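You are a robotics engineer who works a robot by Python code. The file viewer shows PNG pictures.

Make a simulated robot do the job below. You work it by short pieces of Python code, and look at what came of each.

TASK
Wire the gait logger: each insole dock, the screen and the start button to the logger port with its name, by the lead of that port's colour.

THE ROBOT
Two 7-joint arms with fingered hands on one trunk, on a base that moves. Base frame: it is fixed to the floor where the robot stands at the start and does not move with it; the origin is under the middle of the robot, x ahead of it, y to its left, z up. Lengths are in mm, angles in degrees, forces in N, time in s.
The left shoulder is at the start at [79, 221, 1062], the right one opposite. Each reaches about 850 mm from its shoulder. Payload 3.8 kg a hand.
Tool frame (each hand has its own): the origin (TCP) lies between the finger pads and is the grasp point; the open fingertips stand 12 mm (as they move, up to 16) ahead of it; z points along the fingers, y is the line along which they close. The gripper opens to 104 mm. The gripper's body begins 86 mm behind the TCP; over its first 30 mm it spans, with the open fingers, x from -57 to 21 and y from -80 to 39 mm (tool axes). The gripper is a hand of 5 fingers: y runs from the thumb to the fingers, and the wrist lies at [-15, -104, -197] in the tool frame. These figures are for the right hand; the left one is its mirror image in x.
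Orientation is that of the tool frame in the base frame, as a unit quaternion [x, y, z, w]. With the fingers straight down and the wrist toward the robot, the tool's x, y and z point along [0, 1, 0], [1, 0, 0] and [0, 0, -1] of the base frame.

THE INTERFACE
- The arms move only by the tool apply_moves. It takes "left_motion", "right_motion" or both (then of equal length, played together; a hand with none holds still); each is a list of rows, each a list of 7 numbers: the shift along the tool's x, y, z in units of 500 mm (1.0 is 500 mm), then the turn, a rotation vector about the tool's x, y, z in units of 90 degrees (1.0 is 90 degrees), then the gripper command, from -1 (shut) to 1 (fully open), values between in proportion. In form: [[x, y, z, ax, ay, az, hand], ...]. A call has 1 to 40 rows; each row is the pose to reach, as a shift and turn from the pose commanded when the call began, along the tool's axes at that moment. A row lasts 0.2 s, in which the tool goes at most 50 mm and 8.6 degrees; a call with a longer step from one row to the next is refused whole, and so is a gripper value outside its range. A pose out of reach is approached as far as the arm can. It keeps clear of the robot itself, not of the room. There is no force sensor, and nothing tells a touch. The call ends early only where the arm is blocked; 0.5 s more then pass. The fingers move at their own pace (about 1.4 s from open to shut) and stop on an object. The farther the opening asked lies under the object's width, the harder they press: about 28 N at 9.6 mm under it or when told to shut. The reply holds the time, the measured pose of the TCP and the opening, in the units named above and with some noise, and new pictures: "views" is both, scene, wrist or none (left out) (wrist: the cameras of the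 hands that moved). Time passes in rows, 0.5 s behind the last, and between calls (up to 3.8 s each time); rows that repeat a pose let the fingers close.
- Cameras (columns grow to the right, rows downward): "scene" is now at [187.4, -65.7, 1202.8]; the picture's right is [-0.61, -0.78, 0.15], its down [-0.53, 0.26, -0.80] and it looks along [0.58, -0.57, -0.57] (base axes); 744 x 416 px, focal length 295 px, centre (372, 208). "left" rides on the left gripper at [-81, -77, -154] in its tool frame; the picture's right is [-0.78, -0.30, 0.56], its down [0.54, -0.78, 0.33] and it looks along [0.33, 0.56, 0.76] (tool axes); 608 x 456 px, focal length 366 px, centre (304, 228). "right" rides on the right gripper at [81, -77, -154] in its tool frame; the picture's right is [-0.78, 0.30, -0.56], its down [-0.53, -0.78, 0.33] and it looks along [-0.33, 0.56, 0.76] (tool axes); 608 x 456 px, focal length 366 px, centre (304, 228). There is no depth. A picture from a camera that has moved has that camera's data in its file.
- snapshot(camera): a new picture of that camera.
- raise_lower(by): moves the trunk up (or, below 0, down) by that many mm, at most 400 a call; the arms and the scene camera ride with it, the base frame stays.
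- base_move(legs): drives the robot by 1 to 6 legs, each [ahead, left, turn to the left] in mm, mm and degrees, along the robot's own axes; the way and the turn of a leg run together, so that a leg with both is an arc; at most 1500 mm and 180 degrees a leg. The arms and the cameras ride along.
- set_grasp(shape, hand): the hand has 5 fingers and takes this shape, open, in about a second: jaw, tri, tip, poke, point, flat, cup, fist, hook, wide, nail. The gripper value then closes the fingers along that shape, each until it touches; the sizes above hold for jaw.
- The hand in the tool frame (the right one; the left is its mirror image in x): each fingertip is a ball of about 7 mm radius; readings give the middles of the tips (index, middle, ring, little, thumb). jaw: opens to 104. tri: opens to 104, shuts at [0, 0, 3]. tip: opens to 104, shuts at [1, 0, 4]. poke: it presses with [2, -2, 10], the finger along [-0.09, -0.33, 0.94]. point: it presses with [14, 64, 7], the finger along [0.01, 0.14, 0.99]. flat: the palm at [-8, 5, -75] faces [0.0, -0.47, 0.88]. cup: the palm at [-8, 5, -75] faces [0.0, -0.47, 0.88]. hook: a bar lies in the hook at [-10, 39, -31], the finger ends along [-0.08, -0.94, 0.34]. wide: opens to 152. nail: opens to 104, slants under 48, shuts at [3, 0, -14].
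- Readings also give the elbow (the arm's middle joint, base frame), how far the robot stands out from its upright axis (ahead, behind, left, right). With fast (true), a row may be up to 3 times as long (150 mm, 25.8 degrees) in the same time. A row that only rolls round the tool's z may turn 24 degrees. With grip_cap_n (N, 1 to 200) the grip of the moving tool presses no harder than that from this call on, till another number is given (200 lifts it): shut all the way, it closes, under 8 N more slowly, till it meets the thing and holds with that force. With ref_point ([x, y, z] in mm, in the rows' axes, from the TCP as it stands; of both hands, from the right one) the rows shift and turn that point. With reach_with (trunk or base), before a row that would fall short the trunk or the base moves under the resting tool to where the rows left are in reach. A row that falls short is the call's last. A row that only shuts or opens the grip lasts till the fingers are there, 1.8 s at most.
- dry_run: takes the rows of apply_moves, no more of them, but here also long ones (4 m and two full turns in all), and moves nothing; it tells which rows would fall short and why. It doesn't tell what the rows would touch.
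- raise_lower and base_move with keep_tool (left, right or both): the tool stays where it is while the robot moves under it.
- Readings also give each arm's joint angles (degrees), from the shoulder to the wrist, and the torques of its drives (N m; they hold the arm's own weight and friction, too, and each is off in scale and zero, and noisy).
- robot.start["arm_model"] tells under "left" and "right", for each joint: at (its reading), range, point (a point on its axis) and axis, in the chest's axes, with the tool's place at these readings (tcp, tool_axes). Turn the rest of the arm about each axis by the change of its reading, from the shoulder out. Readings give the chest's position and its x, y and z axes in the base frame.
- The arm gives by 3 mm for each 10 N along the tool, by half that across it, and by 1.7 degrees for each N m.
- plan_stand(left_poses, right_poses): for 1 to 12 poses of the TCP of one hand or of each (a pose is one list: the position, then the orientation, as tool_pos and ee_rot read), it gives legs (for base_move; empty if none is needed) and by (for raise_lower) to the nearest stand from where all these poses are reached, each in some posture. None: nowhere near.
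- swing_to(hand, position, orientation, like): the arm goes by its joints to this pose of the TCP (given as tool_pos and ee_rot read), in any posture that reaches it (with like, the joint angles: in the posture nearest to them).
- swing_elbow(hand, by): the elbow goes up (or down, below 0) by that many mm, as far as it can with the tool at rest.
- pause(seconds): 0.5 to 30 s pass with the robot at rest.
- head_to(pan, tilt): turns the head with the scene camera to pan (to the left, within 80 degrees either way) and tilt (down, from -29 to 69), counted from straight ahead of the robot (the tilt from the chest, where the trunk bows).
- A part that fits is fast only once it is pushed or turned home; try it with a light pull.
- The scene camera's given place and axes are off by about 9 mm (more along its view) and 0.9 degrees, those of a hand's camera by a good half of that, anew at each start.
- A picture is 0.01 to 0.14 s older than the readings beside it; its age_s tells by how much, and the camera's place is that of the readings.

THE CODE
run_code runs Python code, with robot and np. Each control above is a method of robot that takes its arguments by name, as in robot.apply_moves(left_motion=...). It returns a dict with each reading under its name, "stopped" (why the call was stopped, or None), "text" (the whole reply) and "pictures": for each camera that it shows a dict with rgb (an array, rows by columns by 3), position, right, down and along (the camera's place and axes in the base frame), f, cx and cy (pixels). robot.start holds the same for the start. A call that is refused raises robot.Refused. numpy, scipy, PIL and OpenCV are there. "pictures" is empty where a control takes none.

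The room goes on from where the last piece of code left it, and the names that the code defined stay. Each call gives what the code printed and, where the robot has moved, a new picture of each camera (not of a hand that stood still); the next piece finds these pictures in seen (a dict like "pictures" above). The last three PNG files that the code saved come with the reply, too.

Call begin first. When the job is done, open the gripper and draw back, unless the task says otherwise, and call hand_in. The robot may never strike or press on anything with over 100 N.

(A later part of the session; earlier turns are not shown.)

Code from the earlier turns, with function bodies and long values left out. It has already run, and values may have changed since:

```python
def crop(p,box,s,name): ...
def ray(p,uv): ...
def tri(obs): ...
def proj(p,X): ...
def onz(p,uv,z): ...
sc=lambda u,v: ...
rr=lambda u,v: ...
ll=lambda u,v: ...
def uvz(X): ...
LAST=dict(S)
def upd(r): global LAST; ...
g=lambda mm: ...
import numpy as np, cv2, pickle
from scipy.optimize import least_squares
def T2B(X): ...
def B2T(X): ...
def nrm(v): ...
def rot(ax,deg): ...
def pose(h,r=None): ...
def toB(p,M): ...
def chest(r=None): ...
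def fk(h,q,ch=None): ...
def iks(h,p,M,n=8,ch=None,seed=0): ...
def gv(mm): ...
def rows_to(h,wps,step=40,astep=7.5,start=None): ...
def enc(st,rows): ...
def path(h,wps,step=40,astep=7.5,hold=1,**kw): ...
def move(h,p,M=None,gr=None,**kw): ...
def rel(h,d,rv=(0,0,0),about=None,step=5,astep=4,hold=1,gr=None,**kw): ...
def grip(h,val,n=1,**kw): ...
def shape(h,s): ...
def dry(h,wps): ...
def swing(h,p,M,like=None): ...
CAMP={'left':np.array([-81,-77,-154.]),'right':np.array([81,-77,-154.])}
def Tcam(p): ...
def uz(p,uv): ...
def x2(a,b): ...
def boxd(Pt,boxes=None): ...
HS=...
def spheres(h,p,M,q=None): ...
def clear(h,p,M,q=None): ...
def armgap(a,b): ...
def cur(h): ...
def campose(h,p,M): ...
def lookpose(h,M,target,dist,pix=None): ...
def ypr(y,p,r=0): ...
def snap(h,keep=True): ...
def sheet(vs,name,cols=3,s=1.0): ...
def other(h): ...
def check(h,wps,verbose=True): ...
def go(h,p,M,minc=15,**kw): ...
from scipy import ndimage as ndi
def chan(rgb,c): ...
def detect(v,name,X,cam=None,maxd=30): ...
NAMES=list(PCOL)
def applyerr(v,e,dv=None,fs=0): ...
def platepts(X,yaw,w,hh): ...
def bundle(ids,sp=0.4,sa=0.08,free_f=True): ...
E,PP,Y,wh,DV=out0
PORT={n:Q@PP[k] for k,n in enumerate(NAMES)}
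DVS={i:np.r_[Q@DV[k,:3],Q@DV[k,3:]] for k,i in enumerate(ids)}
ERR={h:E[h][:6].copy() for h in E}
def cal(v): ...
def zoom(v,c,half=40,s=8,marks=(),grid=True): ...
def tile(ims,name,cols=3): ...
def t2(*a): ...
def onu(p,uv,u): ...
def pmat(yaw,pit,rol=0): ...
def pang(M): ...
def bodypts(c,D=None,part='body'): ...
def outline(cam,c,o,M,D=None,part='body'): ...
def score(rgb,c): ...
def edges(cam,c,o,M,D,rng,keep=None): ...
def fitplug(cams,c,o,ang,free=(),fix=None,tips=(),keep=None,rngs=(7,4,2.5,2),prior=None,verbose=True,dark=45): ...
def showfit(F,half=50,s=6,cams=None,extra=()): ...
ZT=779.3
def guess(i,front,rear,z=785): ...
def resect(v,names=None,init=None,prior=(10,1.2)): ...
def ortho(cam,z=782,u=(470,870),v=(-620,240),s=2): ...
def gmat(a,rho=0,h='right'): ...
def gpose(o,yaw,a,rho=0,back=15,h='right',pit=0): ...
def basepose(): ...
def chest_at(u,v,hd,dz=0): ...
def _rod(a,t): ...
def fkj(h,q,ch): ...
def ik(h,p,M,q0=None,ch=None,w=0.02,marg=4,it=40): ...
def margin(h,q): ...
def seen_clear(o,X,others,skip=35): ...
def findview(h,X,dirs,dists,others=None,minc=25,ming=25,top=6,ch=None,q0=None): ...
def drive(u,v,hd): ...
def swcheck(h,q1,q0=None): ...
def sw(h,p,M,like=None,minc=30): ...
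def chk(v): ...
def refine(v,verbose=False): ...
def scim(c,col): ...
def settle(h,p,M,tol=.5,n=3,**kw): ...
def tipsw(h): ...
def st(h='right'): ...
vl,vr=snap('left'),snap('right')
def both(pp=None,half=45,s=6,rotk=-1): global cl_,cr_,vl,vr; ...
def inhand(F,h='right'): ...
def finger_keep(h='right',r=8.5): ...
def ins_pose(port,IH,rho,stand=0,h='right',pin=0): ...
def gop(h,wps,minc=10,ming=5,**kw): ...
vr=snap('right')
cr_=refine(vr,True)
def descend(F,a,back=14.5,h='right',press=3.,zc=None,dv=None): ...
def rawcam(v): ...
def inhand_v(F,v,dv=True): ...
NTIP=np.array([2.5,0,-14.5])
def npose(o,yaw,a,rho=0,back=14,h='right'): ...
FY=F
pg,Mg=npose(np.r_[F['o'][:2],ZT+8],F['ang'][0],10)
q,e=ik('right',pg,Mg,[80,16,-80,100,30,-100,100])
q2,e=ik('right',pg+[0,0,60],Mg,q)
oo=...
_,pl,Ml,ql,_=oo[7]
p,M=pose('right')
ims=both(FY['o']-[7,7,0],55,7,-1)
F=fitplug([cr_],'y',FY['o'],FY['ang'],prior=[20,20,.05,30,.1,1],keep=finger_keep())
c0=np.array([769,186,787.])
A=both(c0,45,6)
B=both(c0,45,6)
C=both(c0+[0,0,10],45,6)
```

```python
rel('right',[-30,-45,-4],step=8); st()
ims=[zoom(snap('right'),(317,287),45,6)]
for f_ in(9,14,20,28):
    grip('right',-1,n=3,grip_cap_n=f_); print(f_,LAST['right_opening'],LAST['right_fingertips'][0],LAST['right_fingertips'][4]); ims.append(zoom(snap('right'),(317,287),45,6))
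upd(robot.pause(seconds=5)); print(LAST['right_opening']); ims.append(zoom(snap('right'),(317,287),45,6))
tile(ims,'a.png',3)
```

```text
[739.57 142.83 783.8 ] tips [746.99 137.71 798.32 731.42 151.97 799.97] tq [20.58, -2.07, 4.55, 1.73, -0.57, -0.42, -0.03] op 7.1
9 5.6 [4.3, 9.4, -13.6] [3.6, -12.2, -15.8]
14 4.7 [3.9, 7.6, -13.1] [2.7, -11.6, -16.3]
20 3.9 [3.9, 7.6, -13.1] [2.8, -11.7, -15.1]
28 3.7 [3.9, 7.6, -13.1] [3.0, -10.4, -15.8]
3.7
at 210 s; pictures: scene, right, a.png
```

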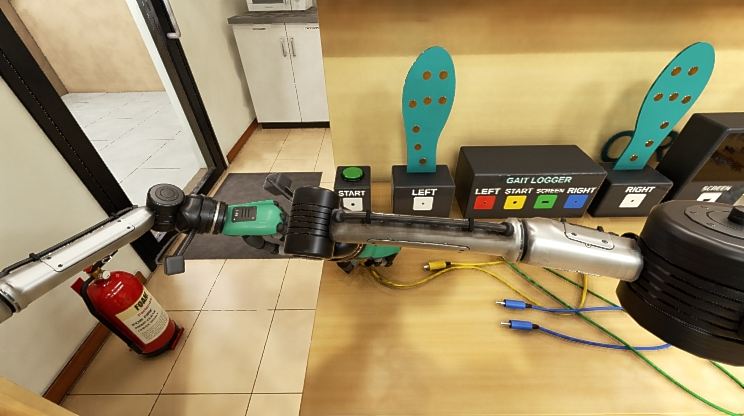

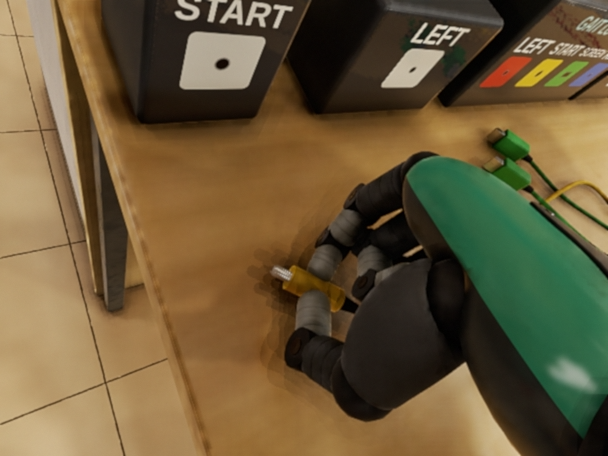

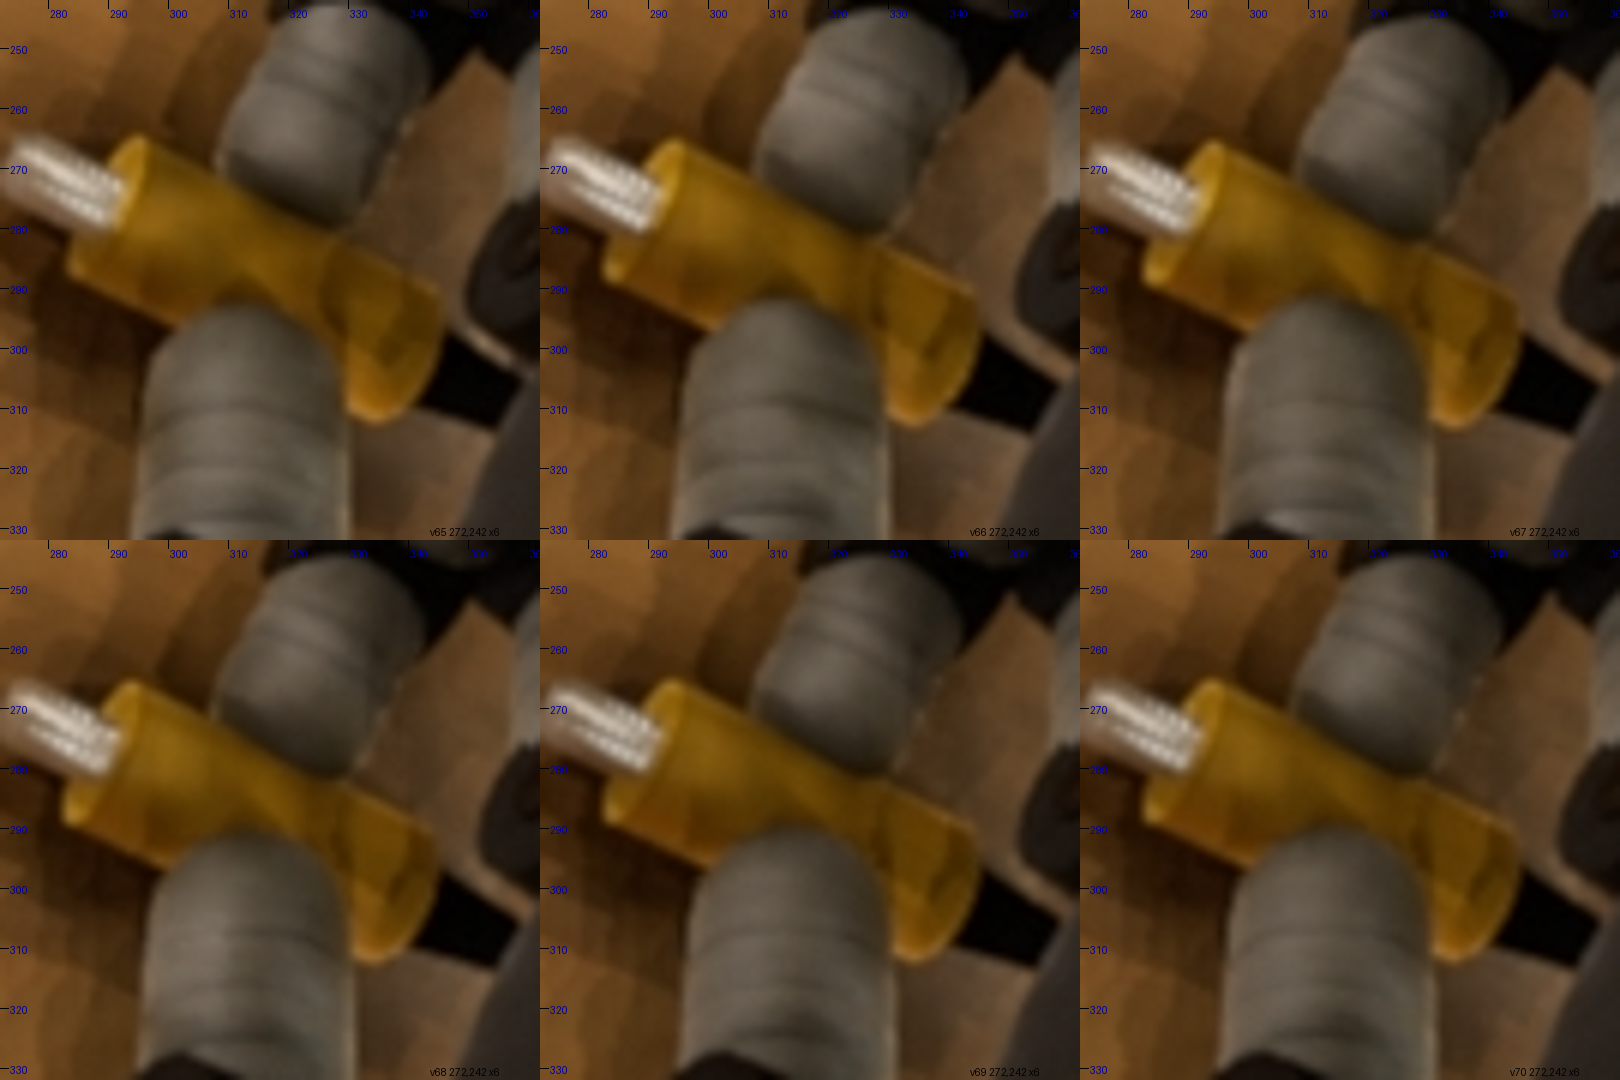

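```python
grip('right',-1,n=2,grip_cap_n=20)
IH=(NTIP+gmat(10).T@np.array([15,0,-2.5]),gmat(10).T)
print(IH[0])
HS[:4]=[[3,14,-15,9],[3,-16,-16,10],[6,34,-30,11],[3,-38,-26,13]]
for b in [tuple(basepose()),(220,120,0),(240,140,0),(240,120,-10),(230,160,-10)]:
    ch=chest_at(*b); print(np.round(b))
    for rho in(15,25,35):
        p,M=ins_pose(PORT['dSTART'],IH,rho); 
        q,e=ik('right',p,M,[70,0,-50,80,20,-95,140],ch); q2,e2=ik('right',p-[45,0,0],M,q,ch); print('  ',rho,np.round(q),round(e,1),np.round(q2),round(e2,1),fk('right',q,ch)[2][3],p+M@CAMP['right'])
```

```text
[16.84  0.   -9.43]
[177. 121.   0.]
   15 [  92.  -16.  -67.   30.   39. -102.  135.] 0.2 [  95.   -4.  -83.   56.   60. -106.  151.] 0.1 [ 528.01    6.35 1020.23] [886.28 193.65 991.74]
   25 [  88.   -7.  -63.   45.   43. -101.  138.] 0.1 [  91.    3.  -76.   64.   59. -102.  152.] 0.1 [537.93 -38.54 999.57] [886.28 163.91 995.2 ]
   35 [ 84.  -1. -57.  54.  46. -98. 139.] 0.1 [ 85.   8. -67.  71.  57. -99. 151.] 0.1 [537.47 -69.97 978.07] [886.28 134.03 993.45]
[220 120   0]
   15 [  95.   -5.  -83.   54.   59. -105.  150.] 0.1 [ 102.    1.  -95.   70.   74. -103.  162.] 0.1 [ 586.35  -49.74 1022.85] [886.28 193.65 991.74]
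   25 [  87.    1.  -69.   63.   51. -105.  149.] 0.1 [  93.    8.  -82.   77.   66. -102.  161.] 0.1 [583.43 -79.8  988.72] [886.28 163.91 995.2 ]
   35 [  79.    4.  -58.   70.   47. -103.  147.] 0.1 [  82.   12.  -68.   83.   58. -102.  158.] 0.1 [572.8  -98.94 953.98] [886.28 134.03 993.45]
[240 140   0]
   15 [  99.    3.  -90.   66.   68. -104.  156.] 0.1 [ 107.    7. -100.   80.   80. -100.  167.] 0.2 [ 612.75  -67.21 1039.69] [886.28 193.65 991.74]
   25 [  90.    9.  -77.   73.   61. -103.  155.] 0.1 [  97.   14.  -87.   86.   71. -100.  166.] 0.2 [ 607.15  -98.32 1001.84] [886.28 163.91 995.2 ]
   35 [  78.   11.  -60.   79.   51. -104.  151.] 0.1 [  83.   18.  -70.   91.   61. -102.  162.] 0.1 [ 589.67 -111.55  949.95] [886.28 134.03 993.45]
[240 120 -10]
   15 [  99.  -19.  -90.   45.   65. -100.  147.] 5.0 [ 102.  -13.  -96.   61.   74. -101.  158.] 0.1 [ 563.39  -38.66 1039.67] [886.28 193.65 991.74]
   25 [  90.  -14.  -73.   52.   52. -101.  145.] 0.1 [  95.   -6.  -85.   69.   67. -100.  158.] 0.1 [ 563.83  -65.44 1003.53] [886.28 163.91 995.2 ]
   35 [ 85.  -8. -67.  60.  53. -98. 146.] 0.1 [ 88.   0. -77.  76.  63. -97. 157.] 0.1 [561.7  -96.02 981.01] [886.28 134.03 993.45]
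[230 160 -10]
   15 [  93.  -14.  -79.   49.   52. -104.  142.] 0.1 [ 100.   -6.  -92.   67.   70. -103.  156.] 0.1 [ 556.03  -23.93 1016.52] [886.28 193.65 991.74]
   25 [  88.   -8.  -71.   57.   51. -102.  143.] 0.1 [  95.    1.  -84.   73.   66. -100.  156.] 0.1 [555.54 -56.52 995.25] [886.28 163.91 995.2 ]
   35 [ 84.  -2. -65.  64.  52. -99. 143.] 0.1 [ 88.   6. -76.  79.  63. -97. 154.] 0.1 [550.15 -83.14 974.63] [886.28 134.03 993.45]
at 211 s; pictures: scene
```

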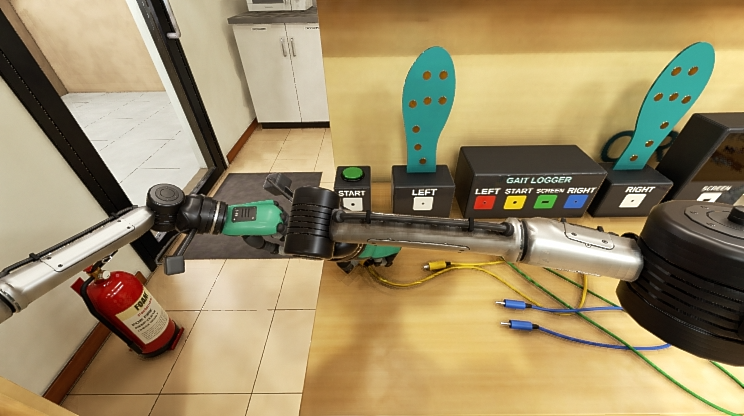

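```python
pi_,Mi=ins_pose(PORT['dSTART'],IH,30); qi,e=ik('right',pi_,Mi,[86,-4,-60,50,45,-100,138]); pp=pi_-[35,0,0]; qp,e=ik('right',pp,Mi,qi)
OTH=[('right',pi_,Mi,qi),('right',pp,Mi,qp)]
oo=findview('left',PORT['dSTART']-[8,0,0],[(az,el) for az in(-55,-62) for el in(0,8)],[190,220],others=OTH+[cur('right')],top=8)
p,M=pose('right'); g0=p+M@NTIP
M1=rot([0,0,1],-45)@M
gop('right',[(g0+[10,0,6]-M1@NTIP,M1)],step=10,astep=4,minc=-5); print(LAST['right_opening'],LAST['right_joint angles']); A=zoom(snap('right'),(317,287),45,6)
tile([A],'a.png',1)
```

```text
35.4 [913.65 262.34 809.74] [47, 23, -21, 64, 126, -35, -98] (-55, 0, 190, (510, 110), 57.6, 79.9)
34.2 [911.77 263.76 810.59] [52, 32, -34, 69, 123, -28, -82] (-55, 8, 190, (510, 110), 55.0, 67.1)
33.0 [925.33 252.42 806.53] [56, 19, -21, 49, 127, -47, -100] (-62, 0, 190, (510, 110), 49.6, 83.7)
32.9 [923.98 254.26 810.49] [58, 26, -32, 55, 124, -40, -89] (-62, 8, 190, (510, 110), 46.2, 77.8)
32.8 [910.04 280.49 814.67] [56, 30, -31, 60, 125, -41, -87] (-62, 8, 220, (510, 110), 72.5, 91.5)
32.6 [902.02 262.04 780.81] [52, 33, -38, 67, 124, -26, -69] (-55, 8, 190, (510, 110), 50.8, 67.1)
32.6 [912.89 277.06 845.74] [55, 30, -28, 64, 124, -42, -100] (-62, 8, 220, (510, 110), 64.2, 85.6)
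32.6 [913.24 262.05 841.12] [46, 23, -18, 69, 125, -36, -110] (-55, 0, 190, (510, 110), 50.9, 72.3)
check right clear (11.9, 1) gap 84.9 ikerr 0.2 [96, -6, -93, 59, 60, -114, 156]
3.9 [94.0, -5.8, -90.9, 60.0, 57.2, -115.1, 155.1]
at 214 s; pictures: scene, right, a.png
```

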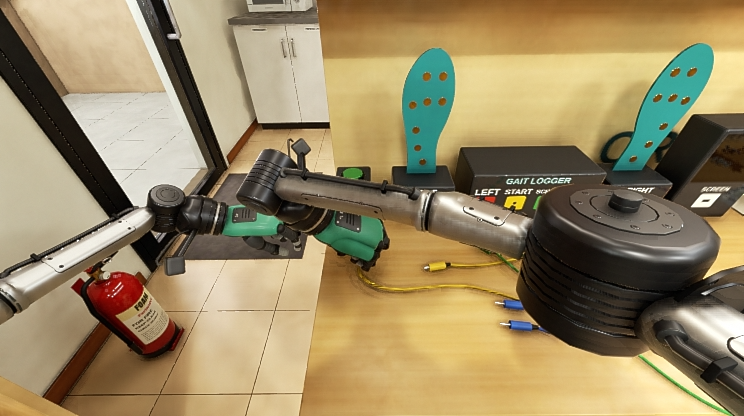

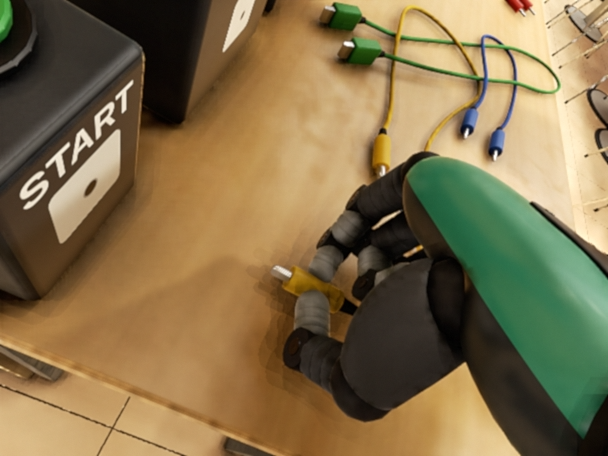

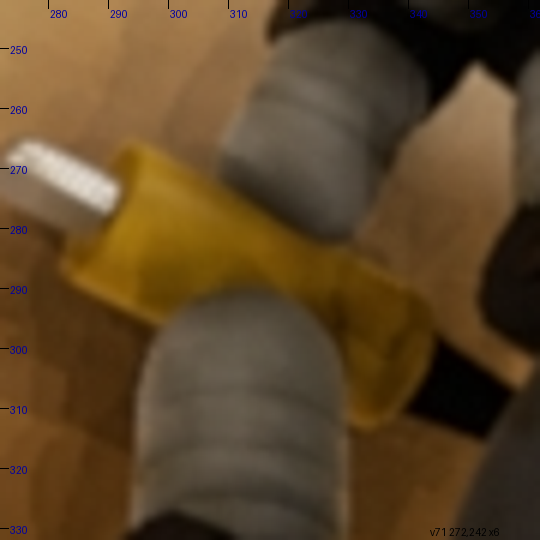

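```python
_,pl,Ml,ql,_=oo[0]
go('left',pl,Ml); print(LAST['left_joint angles'])
pp,Mi=ins_pose(PORT['dSTART'],IH,30,stand=14,pin=9.5)
gop('right',[(pp-[25,0,0],Mi),(pp,Mi)],step=10,astep=4,minc=-5); st(); print(LAST['right_joint angles'],pp)
tile(both(PORT['dSTART']-[18,0,0],60,7,0),'a.png',2); print(DVS[vl['id']],DVS[vr['id']])
```

```text
check left clear (47.4, 2) gap 78.5 ikerr 0.1 [50, 28, -32, 64, 142, -31, -105]
[49.9, 27.8, -30.5, 63.4, 141.0, -31.5, -105.0]
check right clear (20.3, 0) gap 91.2 ikerr 0.0 [93, 4, -78, 60, 64, -95, 149]
[810.85 164.69 812.6 ] tips [812.38 151.31 820.55 811.5  167.26 832.74] tq [24.6, -1.11, 3.66, 2.44, -0.21, -0.15, 0.01] op 3.9
[93.7, 3.8, -79.0, 59.6, 65.2, -95.0, 149.6] [809.76 165.11 812.96]
[0. 0. 0. 0. 0. 0.] [0. 0. 0. 0. 0. 0.]
at 219 s; pictures: scene, right, left, a.png
```

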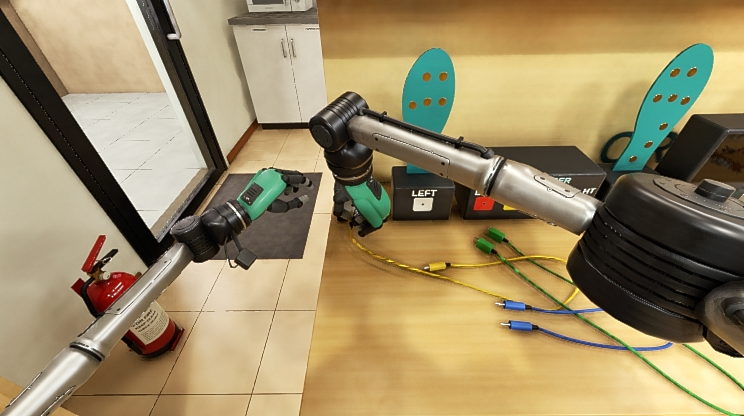

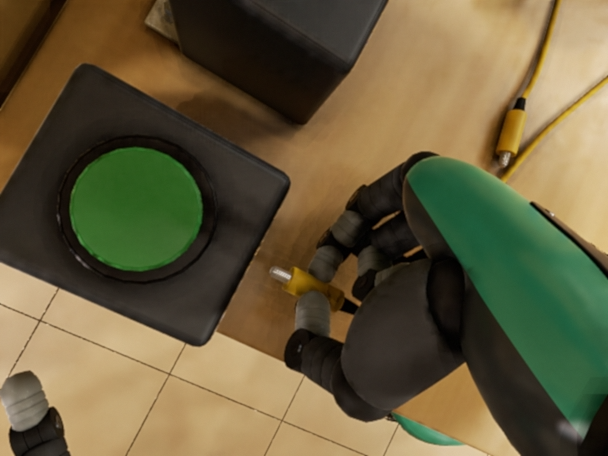

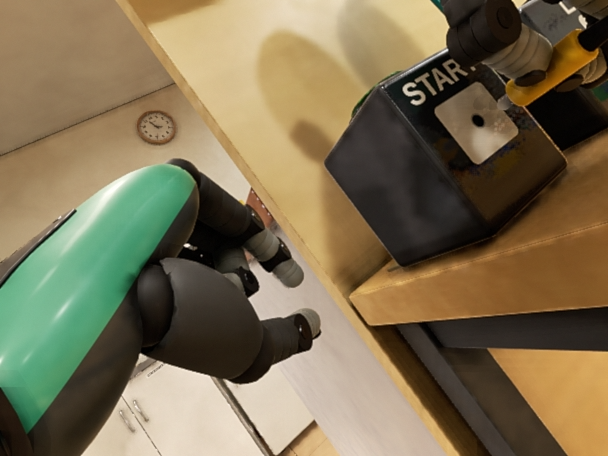

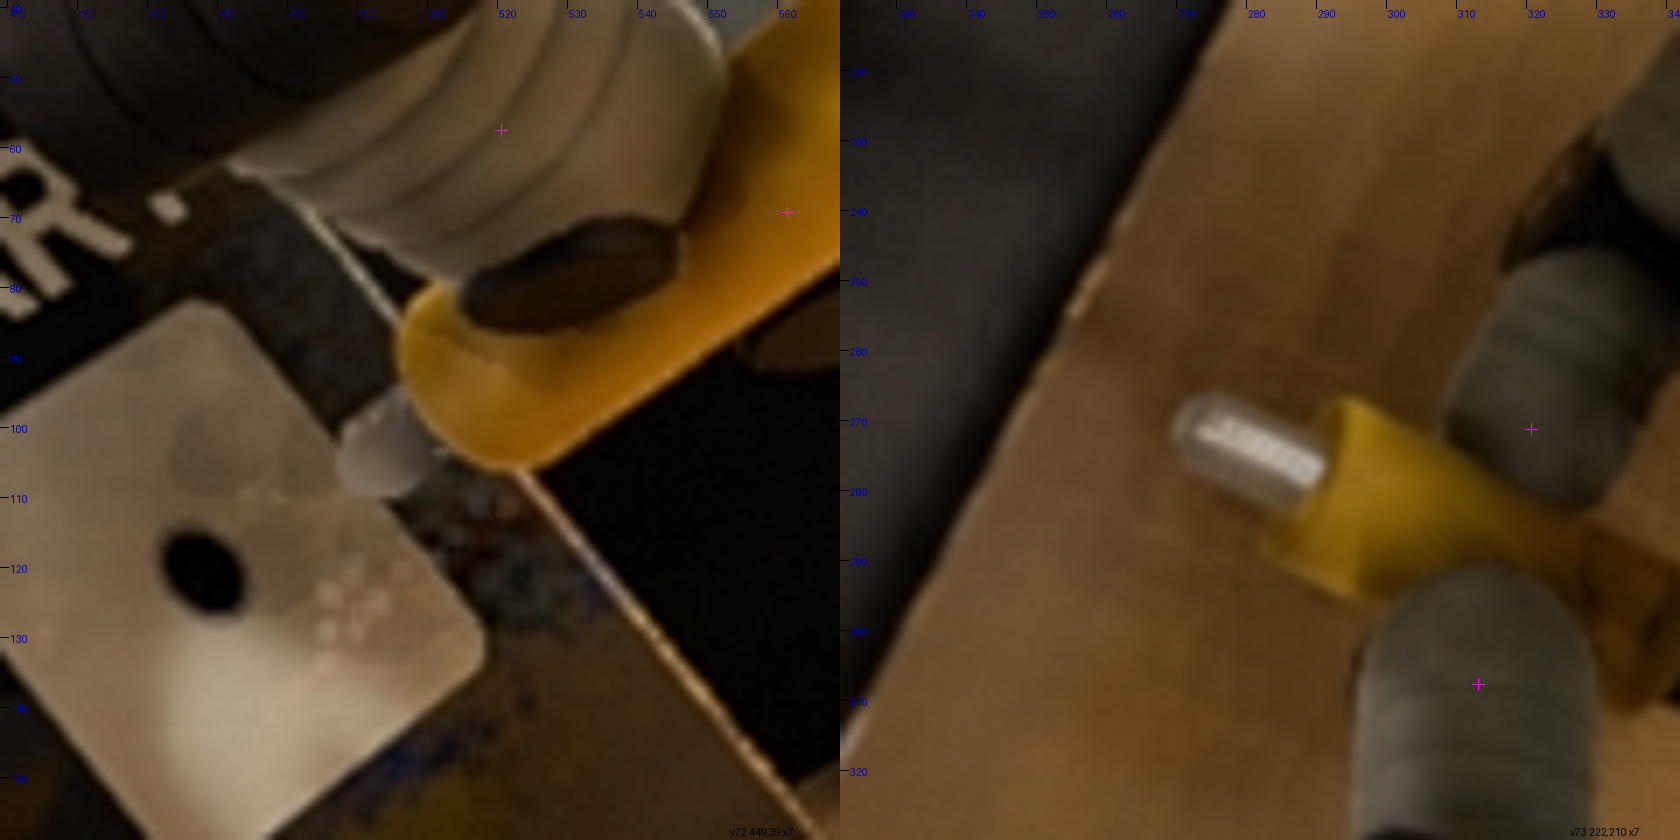

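```python
lib9=r'''
def holec(v,uv,r=9):
    x0,y0=int(uv[0])-r,int(uv[1])-r; a=v['rgb'][y0:y0+2*r+1,x0:x0+2*r+1].astype(float).max(2)
    lo=a.min(); hi=np.median(np.r_[a[0],a[-1],a[:,0],a[:,-1]]); m=a<(lo+hi)/2; lab,n=ndi.label(m); k=lab[np.unravel_index((a+np.hypot(*np.mgrid[-r:r+1,-r:r+1])*2).argmin(),a.shape)]
    mm=ndi.binary_dilation(lab==k,iterations=2); w=np.clip((lo+.75*(hi-lo)-a)/(.5*(hi-lo)),0,1)*mm; cy,cx=ndi.center_of_mass(w); return np.array([x0+cx+.5,y0+cy+.5])
def refine(v,verbose=False,pts=(),holes=()):
    v['tcp']=pose(v['cam'],v['state'])[0] if v['cam']!='scene' else v['position']; dv=np.zeros(6); e=ERR[v['cam']]
    c=applyerr(v,e); ob=[(n,detect(v,n,PORT[n],c,maxd=8)) for n in NAMES if n not in PLUGGED]; ob=[(n,d) for n,d in ob if d is not None and d['rms']<.15 and np.linalg.norm(d['cen']-proj(c,PORT[n]))<5]
    pts=list(pts)+[(PORT[n],holec(v,proj(c,PORT[n]))) for n in holes if n not in [a for a,b in ob]]
    def f(x):
        c=applyerr(v,e,x); res=[x/np.repeat([.8,.07],3)]
        for n,d in ob:
            uv=proj(c,platepts(PORT[n],0,*wh)); res+=[(uv[0]-d['cen'])/.15,np.ravel((uv[1:]-uv[0])-(d['quad']-d['cen']))/.4]
        for X,uv in pts: res.append((proj(c,X)-uv)/.2)
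        return np.concatenate(res)
    dv=least_squares(f,dv,loss='soft_l1',f_scale=2).x; DVS[v['id']]=dv
    if verbose: print('view',v['id'],v['cam'],[n for n,d in ob],len(pts),dv)
    return cal(v)
'''
PLUGGED=set()
open('lib9.py','w').write(lib9); exec(lib9)
def disc(c,X):
    uv=proj(c,X); s=score(c['rgb'],'g')>.12; lab,n=ndi.label(ndi.binary_opening(s,iterations=2)); k=lab[int(uv[1]),int(uv[0])]
    m=ndi.binary_fill_holes(lab==k).astype(np.uint8); ct=max(cv2.findContours(m,cv2.RETR_EXTERNAL,cv2.CHAIN_APPROX_NONE)[0],key=len)[:,0]+.5
    return ct
Xb=np.array([880,159,880.])
cs=[cal(i) for i in(56,73,21,9,50)]
for c in cs: print(proj(c,Xb))
ct=disc(cs[0],Xb); pts=np.array([onz(cs[0],p_,880) for p_ in ct]); print(pts.mean(0),pts.max(0)-pts.min(0))
ob=[(c,np.array(cv2.fitEllipse(disc(c,Xb).astype(np.float32))[0])) for c in cs]; print([o[1] for o in ob]); print(tri([ob[0]]+ob[2:]),tri(ob))
```

```text
[ 85.48 282.19]
[159.83 218.8 ]
[165.8  112.38]
[254.62 348.17]
[217.28  18.86]
[880.82 156.52 880.  ] [38.01 36.87  0.  ]
[array([ 85.27, 275.92]), array([136.45, 209.03]), array([170.14, 115.24]), array([257.62, 357.22]), array([219.85,  30.19])]
(array([887.69, 159.24, 869.37]), array([0.57, 1.22, 1.15, 0.58])) (array([888.63, 159.56, 868.76]), array([0.33, 0.92, 1.26, 1.32, 0.81]))
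at 219 s; pictures: none, as the robot has not moved
```

```python
c=rawcam(vr); ct=disc(c,Xb); pts=np.array([onz(c,p_,869) for p_ in ct]); print('button',(pts.max(0)+pts.min(0))/2,pts.max(0)-pts.min(0))
cl_=refine(vl,True,holes=['dSTART'])
BUT=np.array([888,159.0,869]); cr_=refine(vr,True,pts=[(BUT,np.array(cv2.fitEllipse(ct.astype(np.float32))[0]))])
p,M=pose('right'); o0=p+M@IH[0]
F=fitplug([cl_,cr_],'y',o0,pang(M@IH[1])*[1,1,0],keep=finger_keep(),dark=0,rngs=(4,3,2,1.5))
print('tip rel',F['tip']-PORT['dSTART'])
tile(showfit(F,50,8,extra=[np.array([PORT['dSTART'],PORT['dSTART']-[60,0,0]])]),'a.png',2)
```

```text
button [888.47 160.04 869.  ] [39.04 39.19  0.  ]
view 72 left [] 1 [ 0.35  0.25 -0.87  0.01 -0.01  0.  ]
view 73 right [] 1 [-1.03 -1.28 -0.26  0.01 -0.   -0.01]
fit y o [825.76 160.09 822.04] ang [ 1.39  0.8  -0.  ] {} n [80, 19] med 0.13 sd [0.1  0.13 0.05 0.4  0.18 0.  ]
tip rel [-12.94   1.31  -1.36]
at 219 s; pictures: a.png
```

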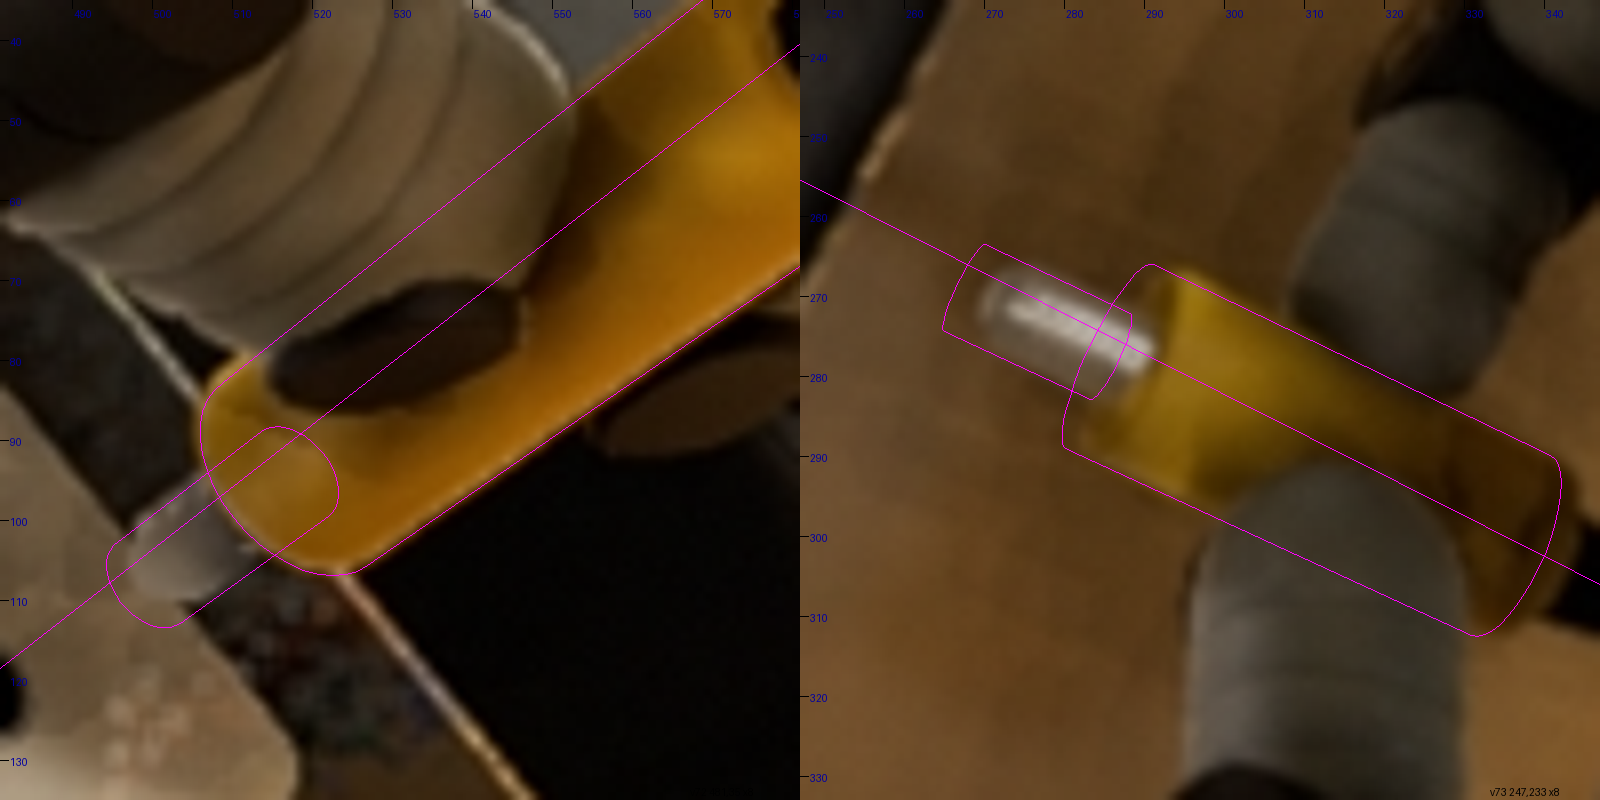

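```python
def axis(n): return np.array([PORT[n]+[3,0,0],PORT[n]-[60,0,0]])
def obsfit(F,n,d,fixv=.3,hole=False):
    global vl,cl_
    dv=DVS[vl['id']]; same=vl['state']['left_tool_pos']
    v=snap('left'); 
    if hole: c=refine(v,True,holes=[n])
    else:
        # same true observer pose as before
        c=dict(cl_); c['rgb']=v['rgb']; c['id']=v['id']
    cl_=c; vl=v; DVS.setdefault(v['id'],dv)
    G=fitplug([c],F['c'],F['o']+d,F['ang'],keep=finger_keep(),dark=0,rngs=(4,3,2,1.5),prior=[1,fixv,2,1.5,3,3]); print('tip rel',G['tip']-PORT[n]); return G
d=np.array([10,-1.3,1.4]); rel('right',d,step=3); st()
F=obsfit(F,'dSTART',d,hole=True); vr=snap('right'); cr_=rawcam(vr)
print('button',np.array(cv2.fitEllipse(disc(cr_,Xb).astype(np.float32))[0]), onz(cr_,np.array(cv2.fitEllipse(disc(cr_,Xb).astype(np.float32))[0]),869))
tile(showfit(F,50,8,cams=[cl_,cr_],extra=[axis('dSTART')]),'a.png',2)
```

```text
[821.3  163.91 813.9 ] tips [822.83 150.53 821.86 821.95 166.49 834.04] tq [24.89, -2.1, 3.62, 2.33, -0.25, 0.03, -0.04] op 3.9
view 74 left [] 1 [ 0.18  0.12 -0.66  0.01 -0.    0.  ]
fit y o [832.74 162.12 823.71] ang [-4.99  0.88 -0.  ] {} n [70] med 0.19 sd [0.74 0.88 0.06 1.55 0.27 0.  ]
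tip rel [-6.    2.29  0.32]
button [166.05 226.14] [888.34 159.2  869.  ]
at 220 s; pictures: scene, right, a.png
```

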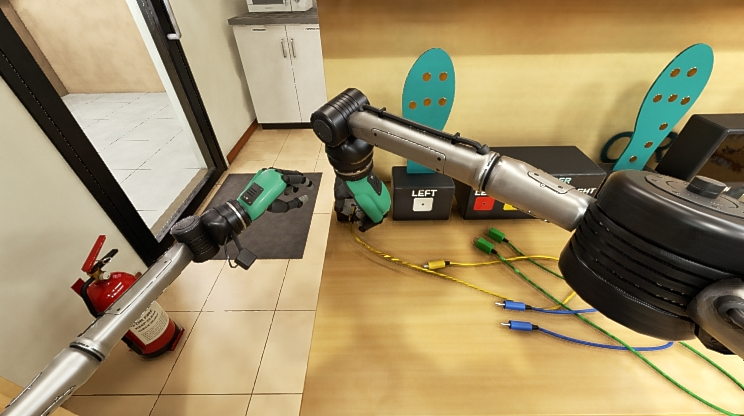

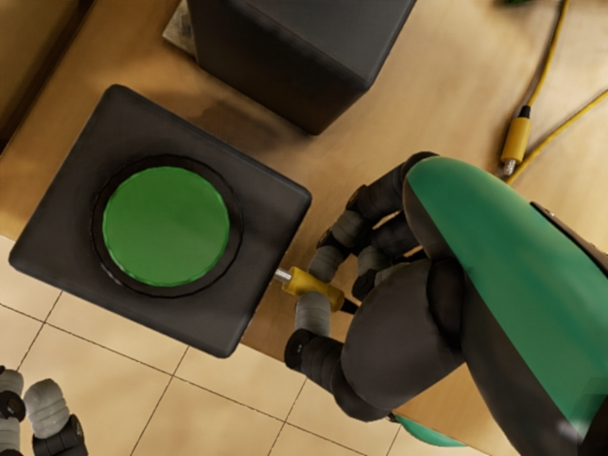

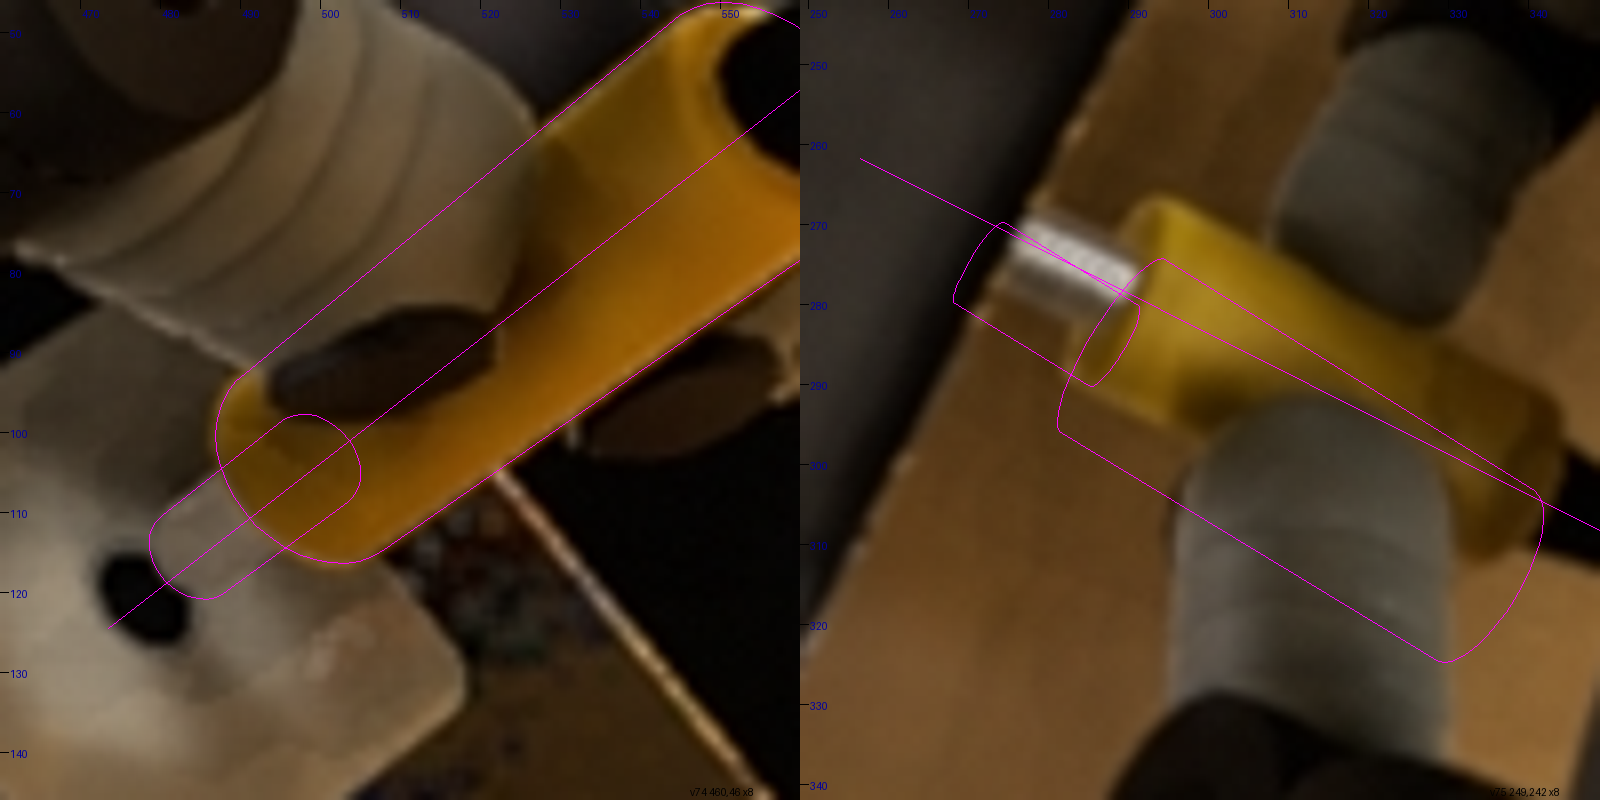

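```python
def tq(h): return np.array(LAST[h+'_joint torques'])
def force(h,t0):
    a,B,pts,ax=fkj(h,LAST[h+'_joint angles'],chest()); J=np.cross(ax,a-pts)/1000; w=np.array([1,1,1.5,1.5,3,3,3])
    return np.linalg.lstsq(J*w[:,None],(tq(h)-t0)*w,rcond=None)[0]
def look(n,half=40,s=6,c=None):
    v=snap('left'); d=dict(c or cl_); d['rgb']=v['rgb']; d['id']=v['id']; return zoom(d,PORT[n]-[8,0,0],half,s)
t0=tq('right'); ims=[]
for dx in[4,3,3]:
    rel('right',[dx,0,0],step=2); print(dx,pose('right')[0],'F',force('right',t0),LAST['right_opening']); ims.append(look('dSTART'))
tile(ims,'a.png',3)
```

```text
4 [824.06 163.29 814.  ] F [ 0.45  0.42 -1.16] 3.9
3 [824.75 164.06 813.6 ] F [3.13 1.12 0.23] 3.9
3 [828.16 164.3  813.2 ] F [5.89 1.84 0.54] 4.0
at 227 s; pictures: scene, right, a.png
```

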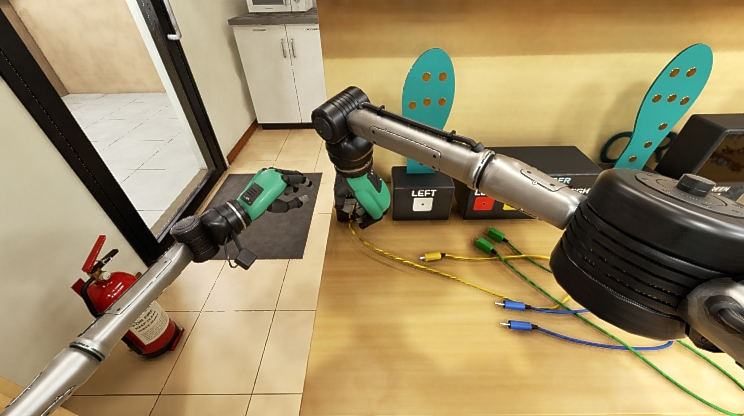

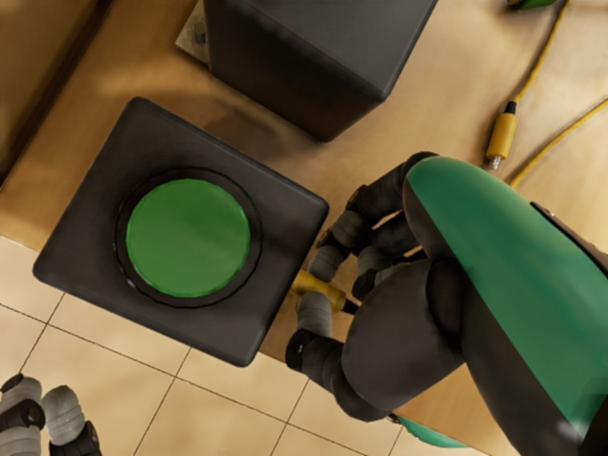

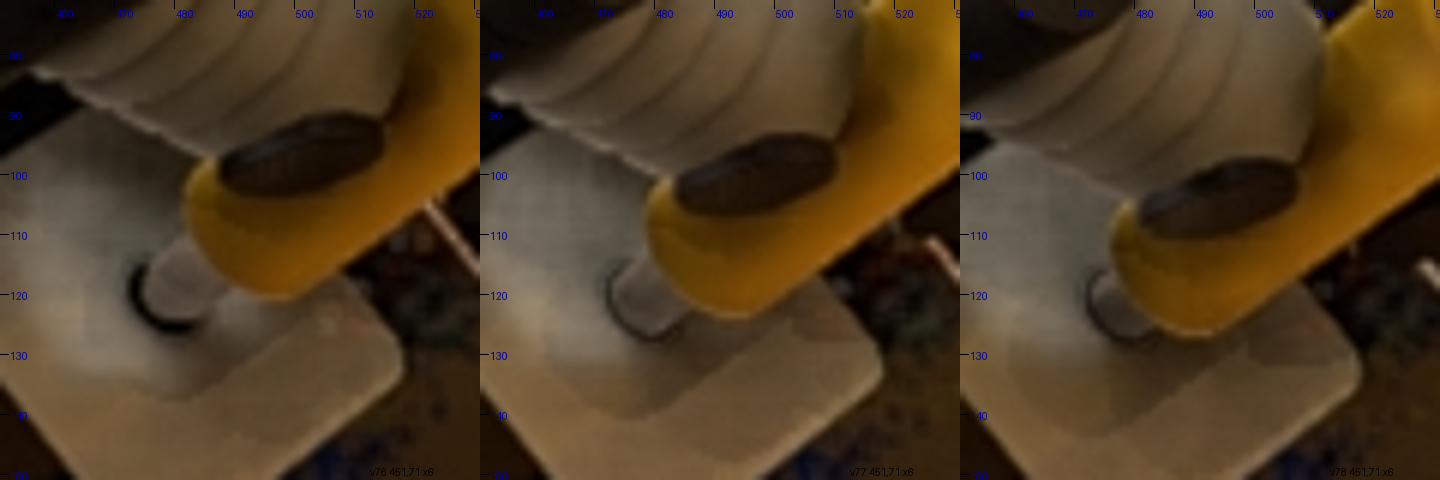

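```python
def look(n,col,half=40,s=6,c=None,h='left'):
    v=snap(h); d=dict(c or cl_); d['rgb']=v['rgb']; d['id']=v['id']
    uv=outline(d,col,PORT[n],np.eye(3))[1]
    return zoom(d,PORT[n]-[8,0,0],half,s,[np.vstack([uv,uv[:1]])])
ims=[]
for dx in[3,3,2]:
    rel('right',[dx,0,0],step=2); f=force('right',t0); print(dx,pose('right')[0],'F',f,LAST['right_opening']); ims.append(look('dSTART','y',40,7))
    if f[0]>20: break
tile(ims,'a.png',3)
```

```text
3 [829.09 163.47 814.1 ] F [10.23  2.58 -0.15] 4.2
3 [831.68 163.32 815.1 ] F [12.92  3.44  0.56] 4.7
2 [834.71 164.06 813.7 ] F [10.1   3.16 -0.21] 4.7
at 233 s; pictures: scene, right, a.png
```

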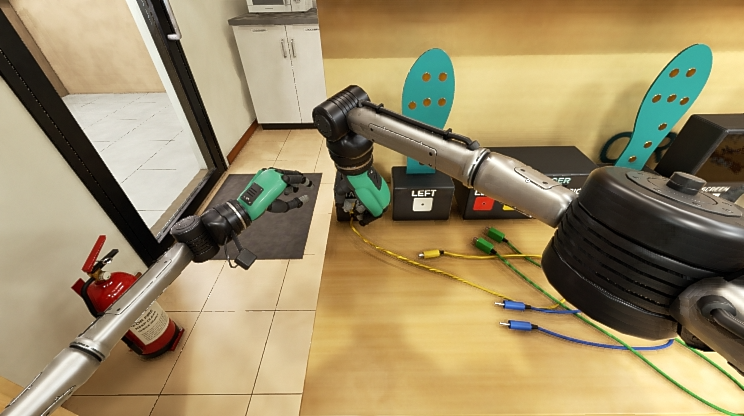

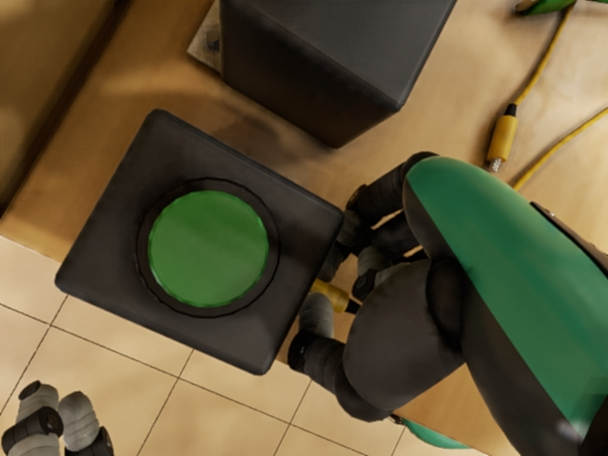

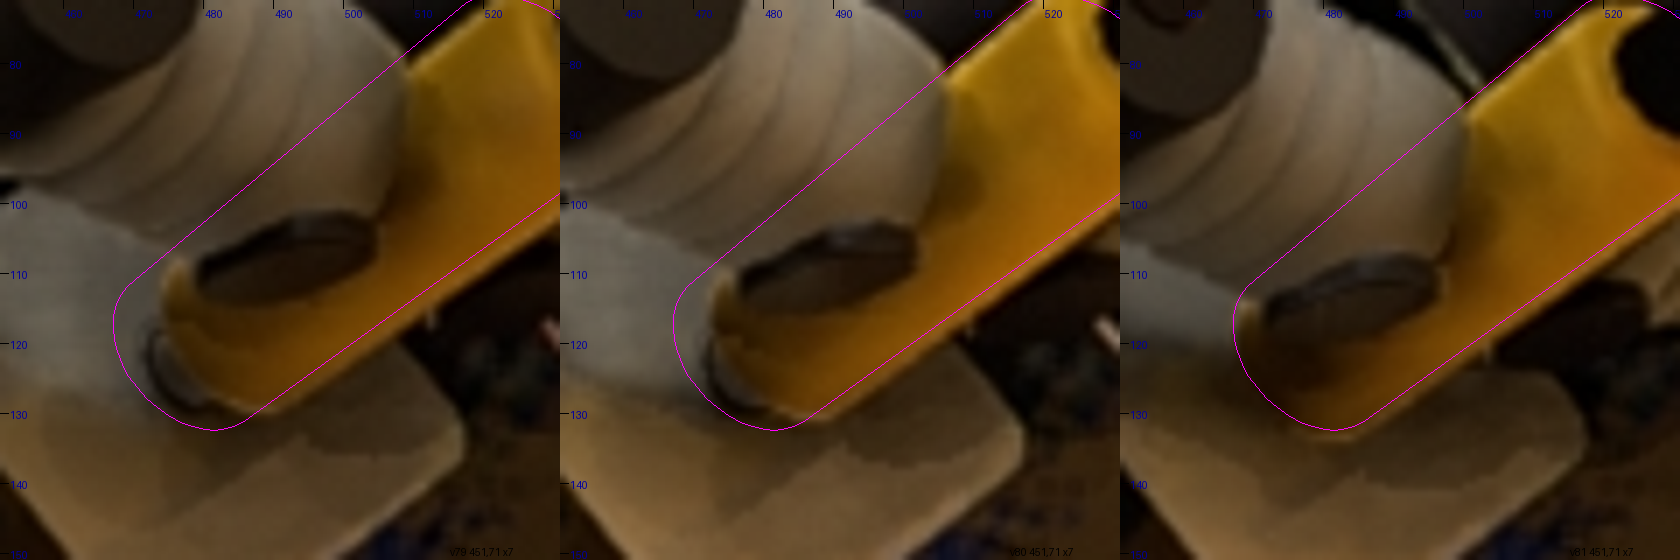

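```python
ims=[]
for dx in[1.5,-4,-2.5]:
    rel('right',[dx,0,0],step=2); f=force('right',t0); print(dx,pose('right')[0],'F',f,LAST['right_opening']); ims.append(look('dSTART','y',40,7))
tile(ims,'a.png',3)
```

```text
1.5 [834.8  164.41 814.  ] F [12.37  1.65  2.17] 4.6
-4 [834.26 164.43 813.8 ] F [ 5.95  1.5  -1.29] 4.6
-2.5 [832.46 164.12 814.3 ] F [-0.33 -0.35  1.05] 4.6
at 239 s; pictures: scene, a.png
```

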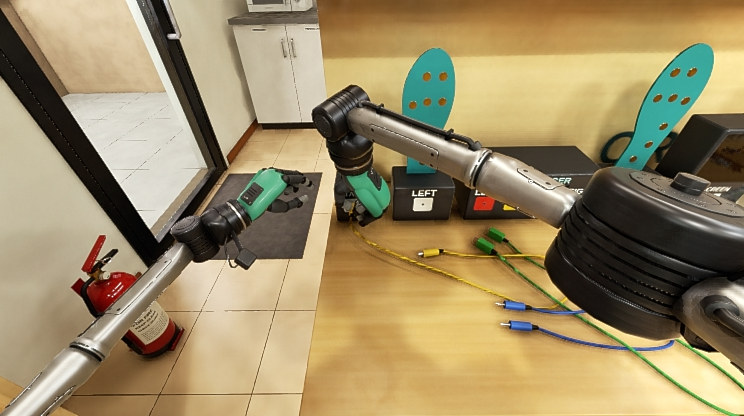

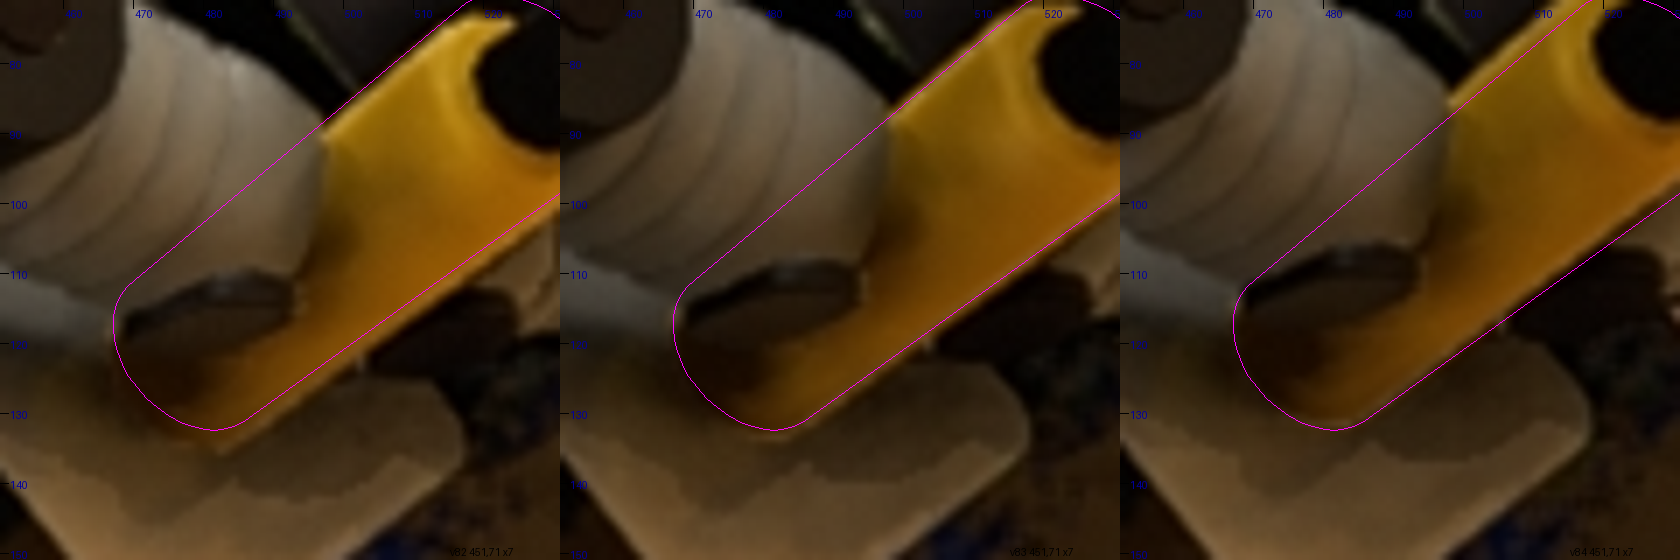

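```python
ims=[]
for dx in[-2,3]:
    rel('right',[dx,0,0],step=2); f=force('right',t0); print(dx,pose('right')[0],'F',f,LAST['right_opening']); ims.append(look('dSTART','y',45,6))
grip('right',gv(26),n=2)
up=rot([1,0,0],30)@[0,0,1.]
rel('right',up*22+[-4,0,0],step=6); rel('right',up*20+[-45,0,0],step=12)
PLUGGED.add('dSTART')
vl=snap('left'); d=detect(vl,'dSTART',PORT['dSTART'],rawcam(vl)); print(d)
ims.append(look('dSTART','y',45,6)); tile(ims,'a.png',3)
```

```text
-2 [833.45 163.73 814.7 ] F [-4.46 -2.63  0.57] 4.5
3 [833.54 163.76 814.6 ] F [ 2.63 -1.76 -1.45] 4.5
None
at 244 s; pictures: scene, right, a.png
```

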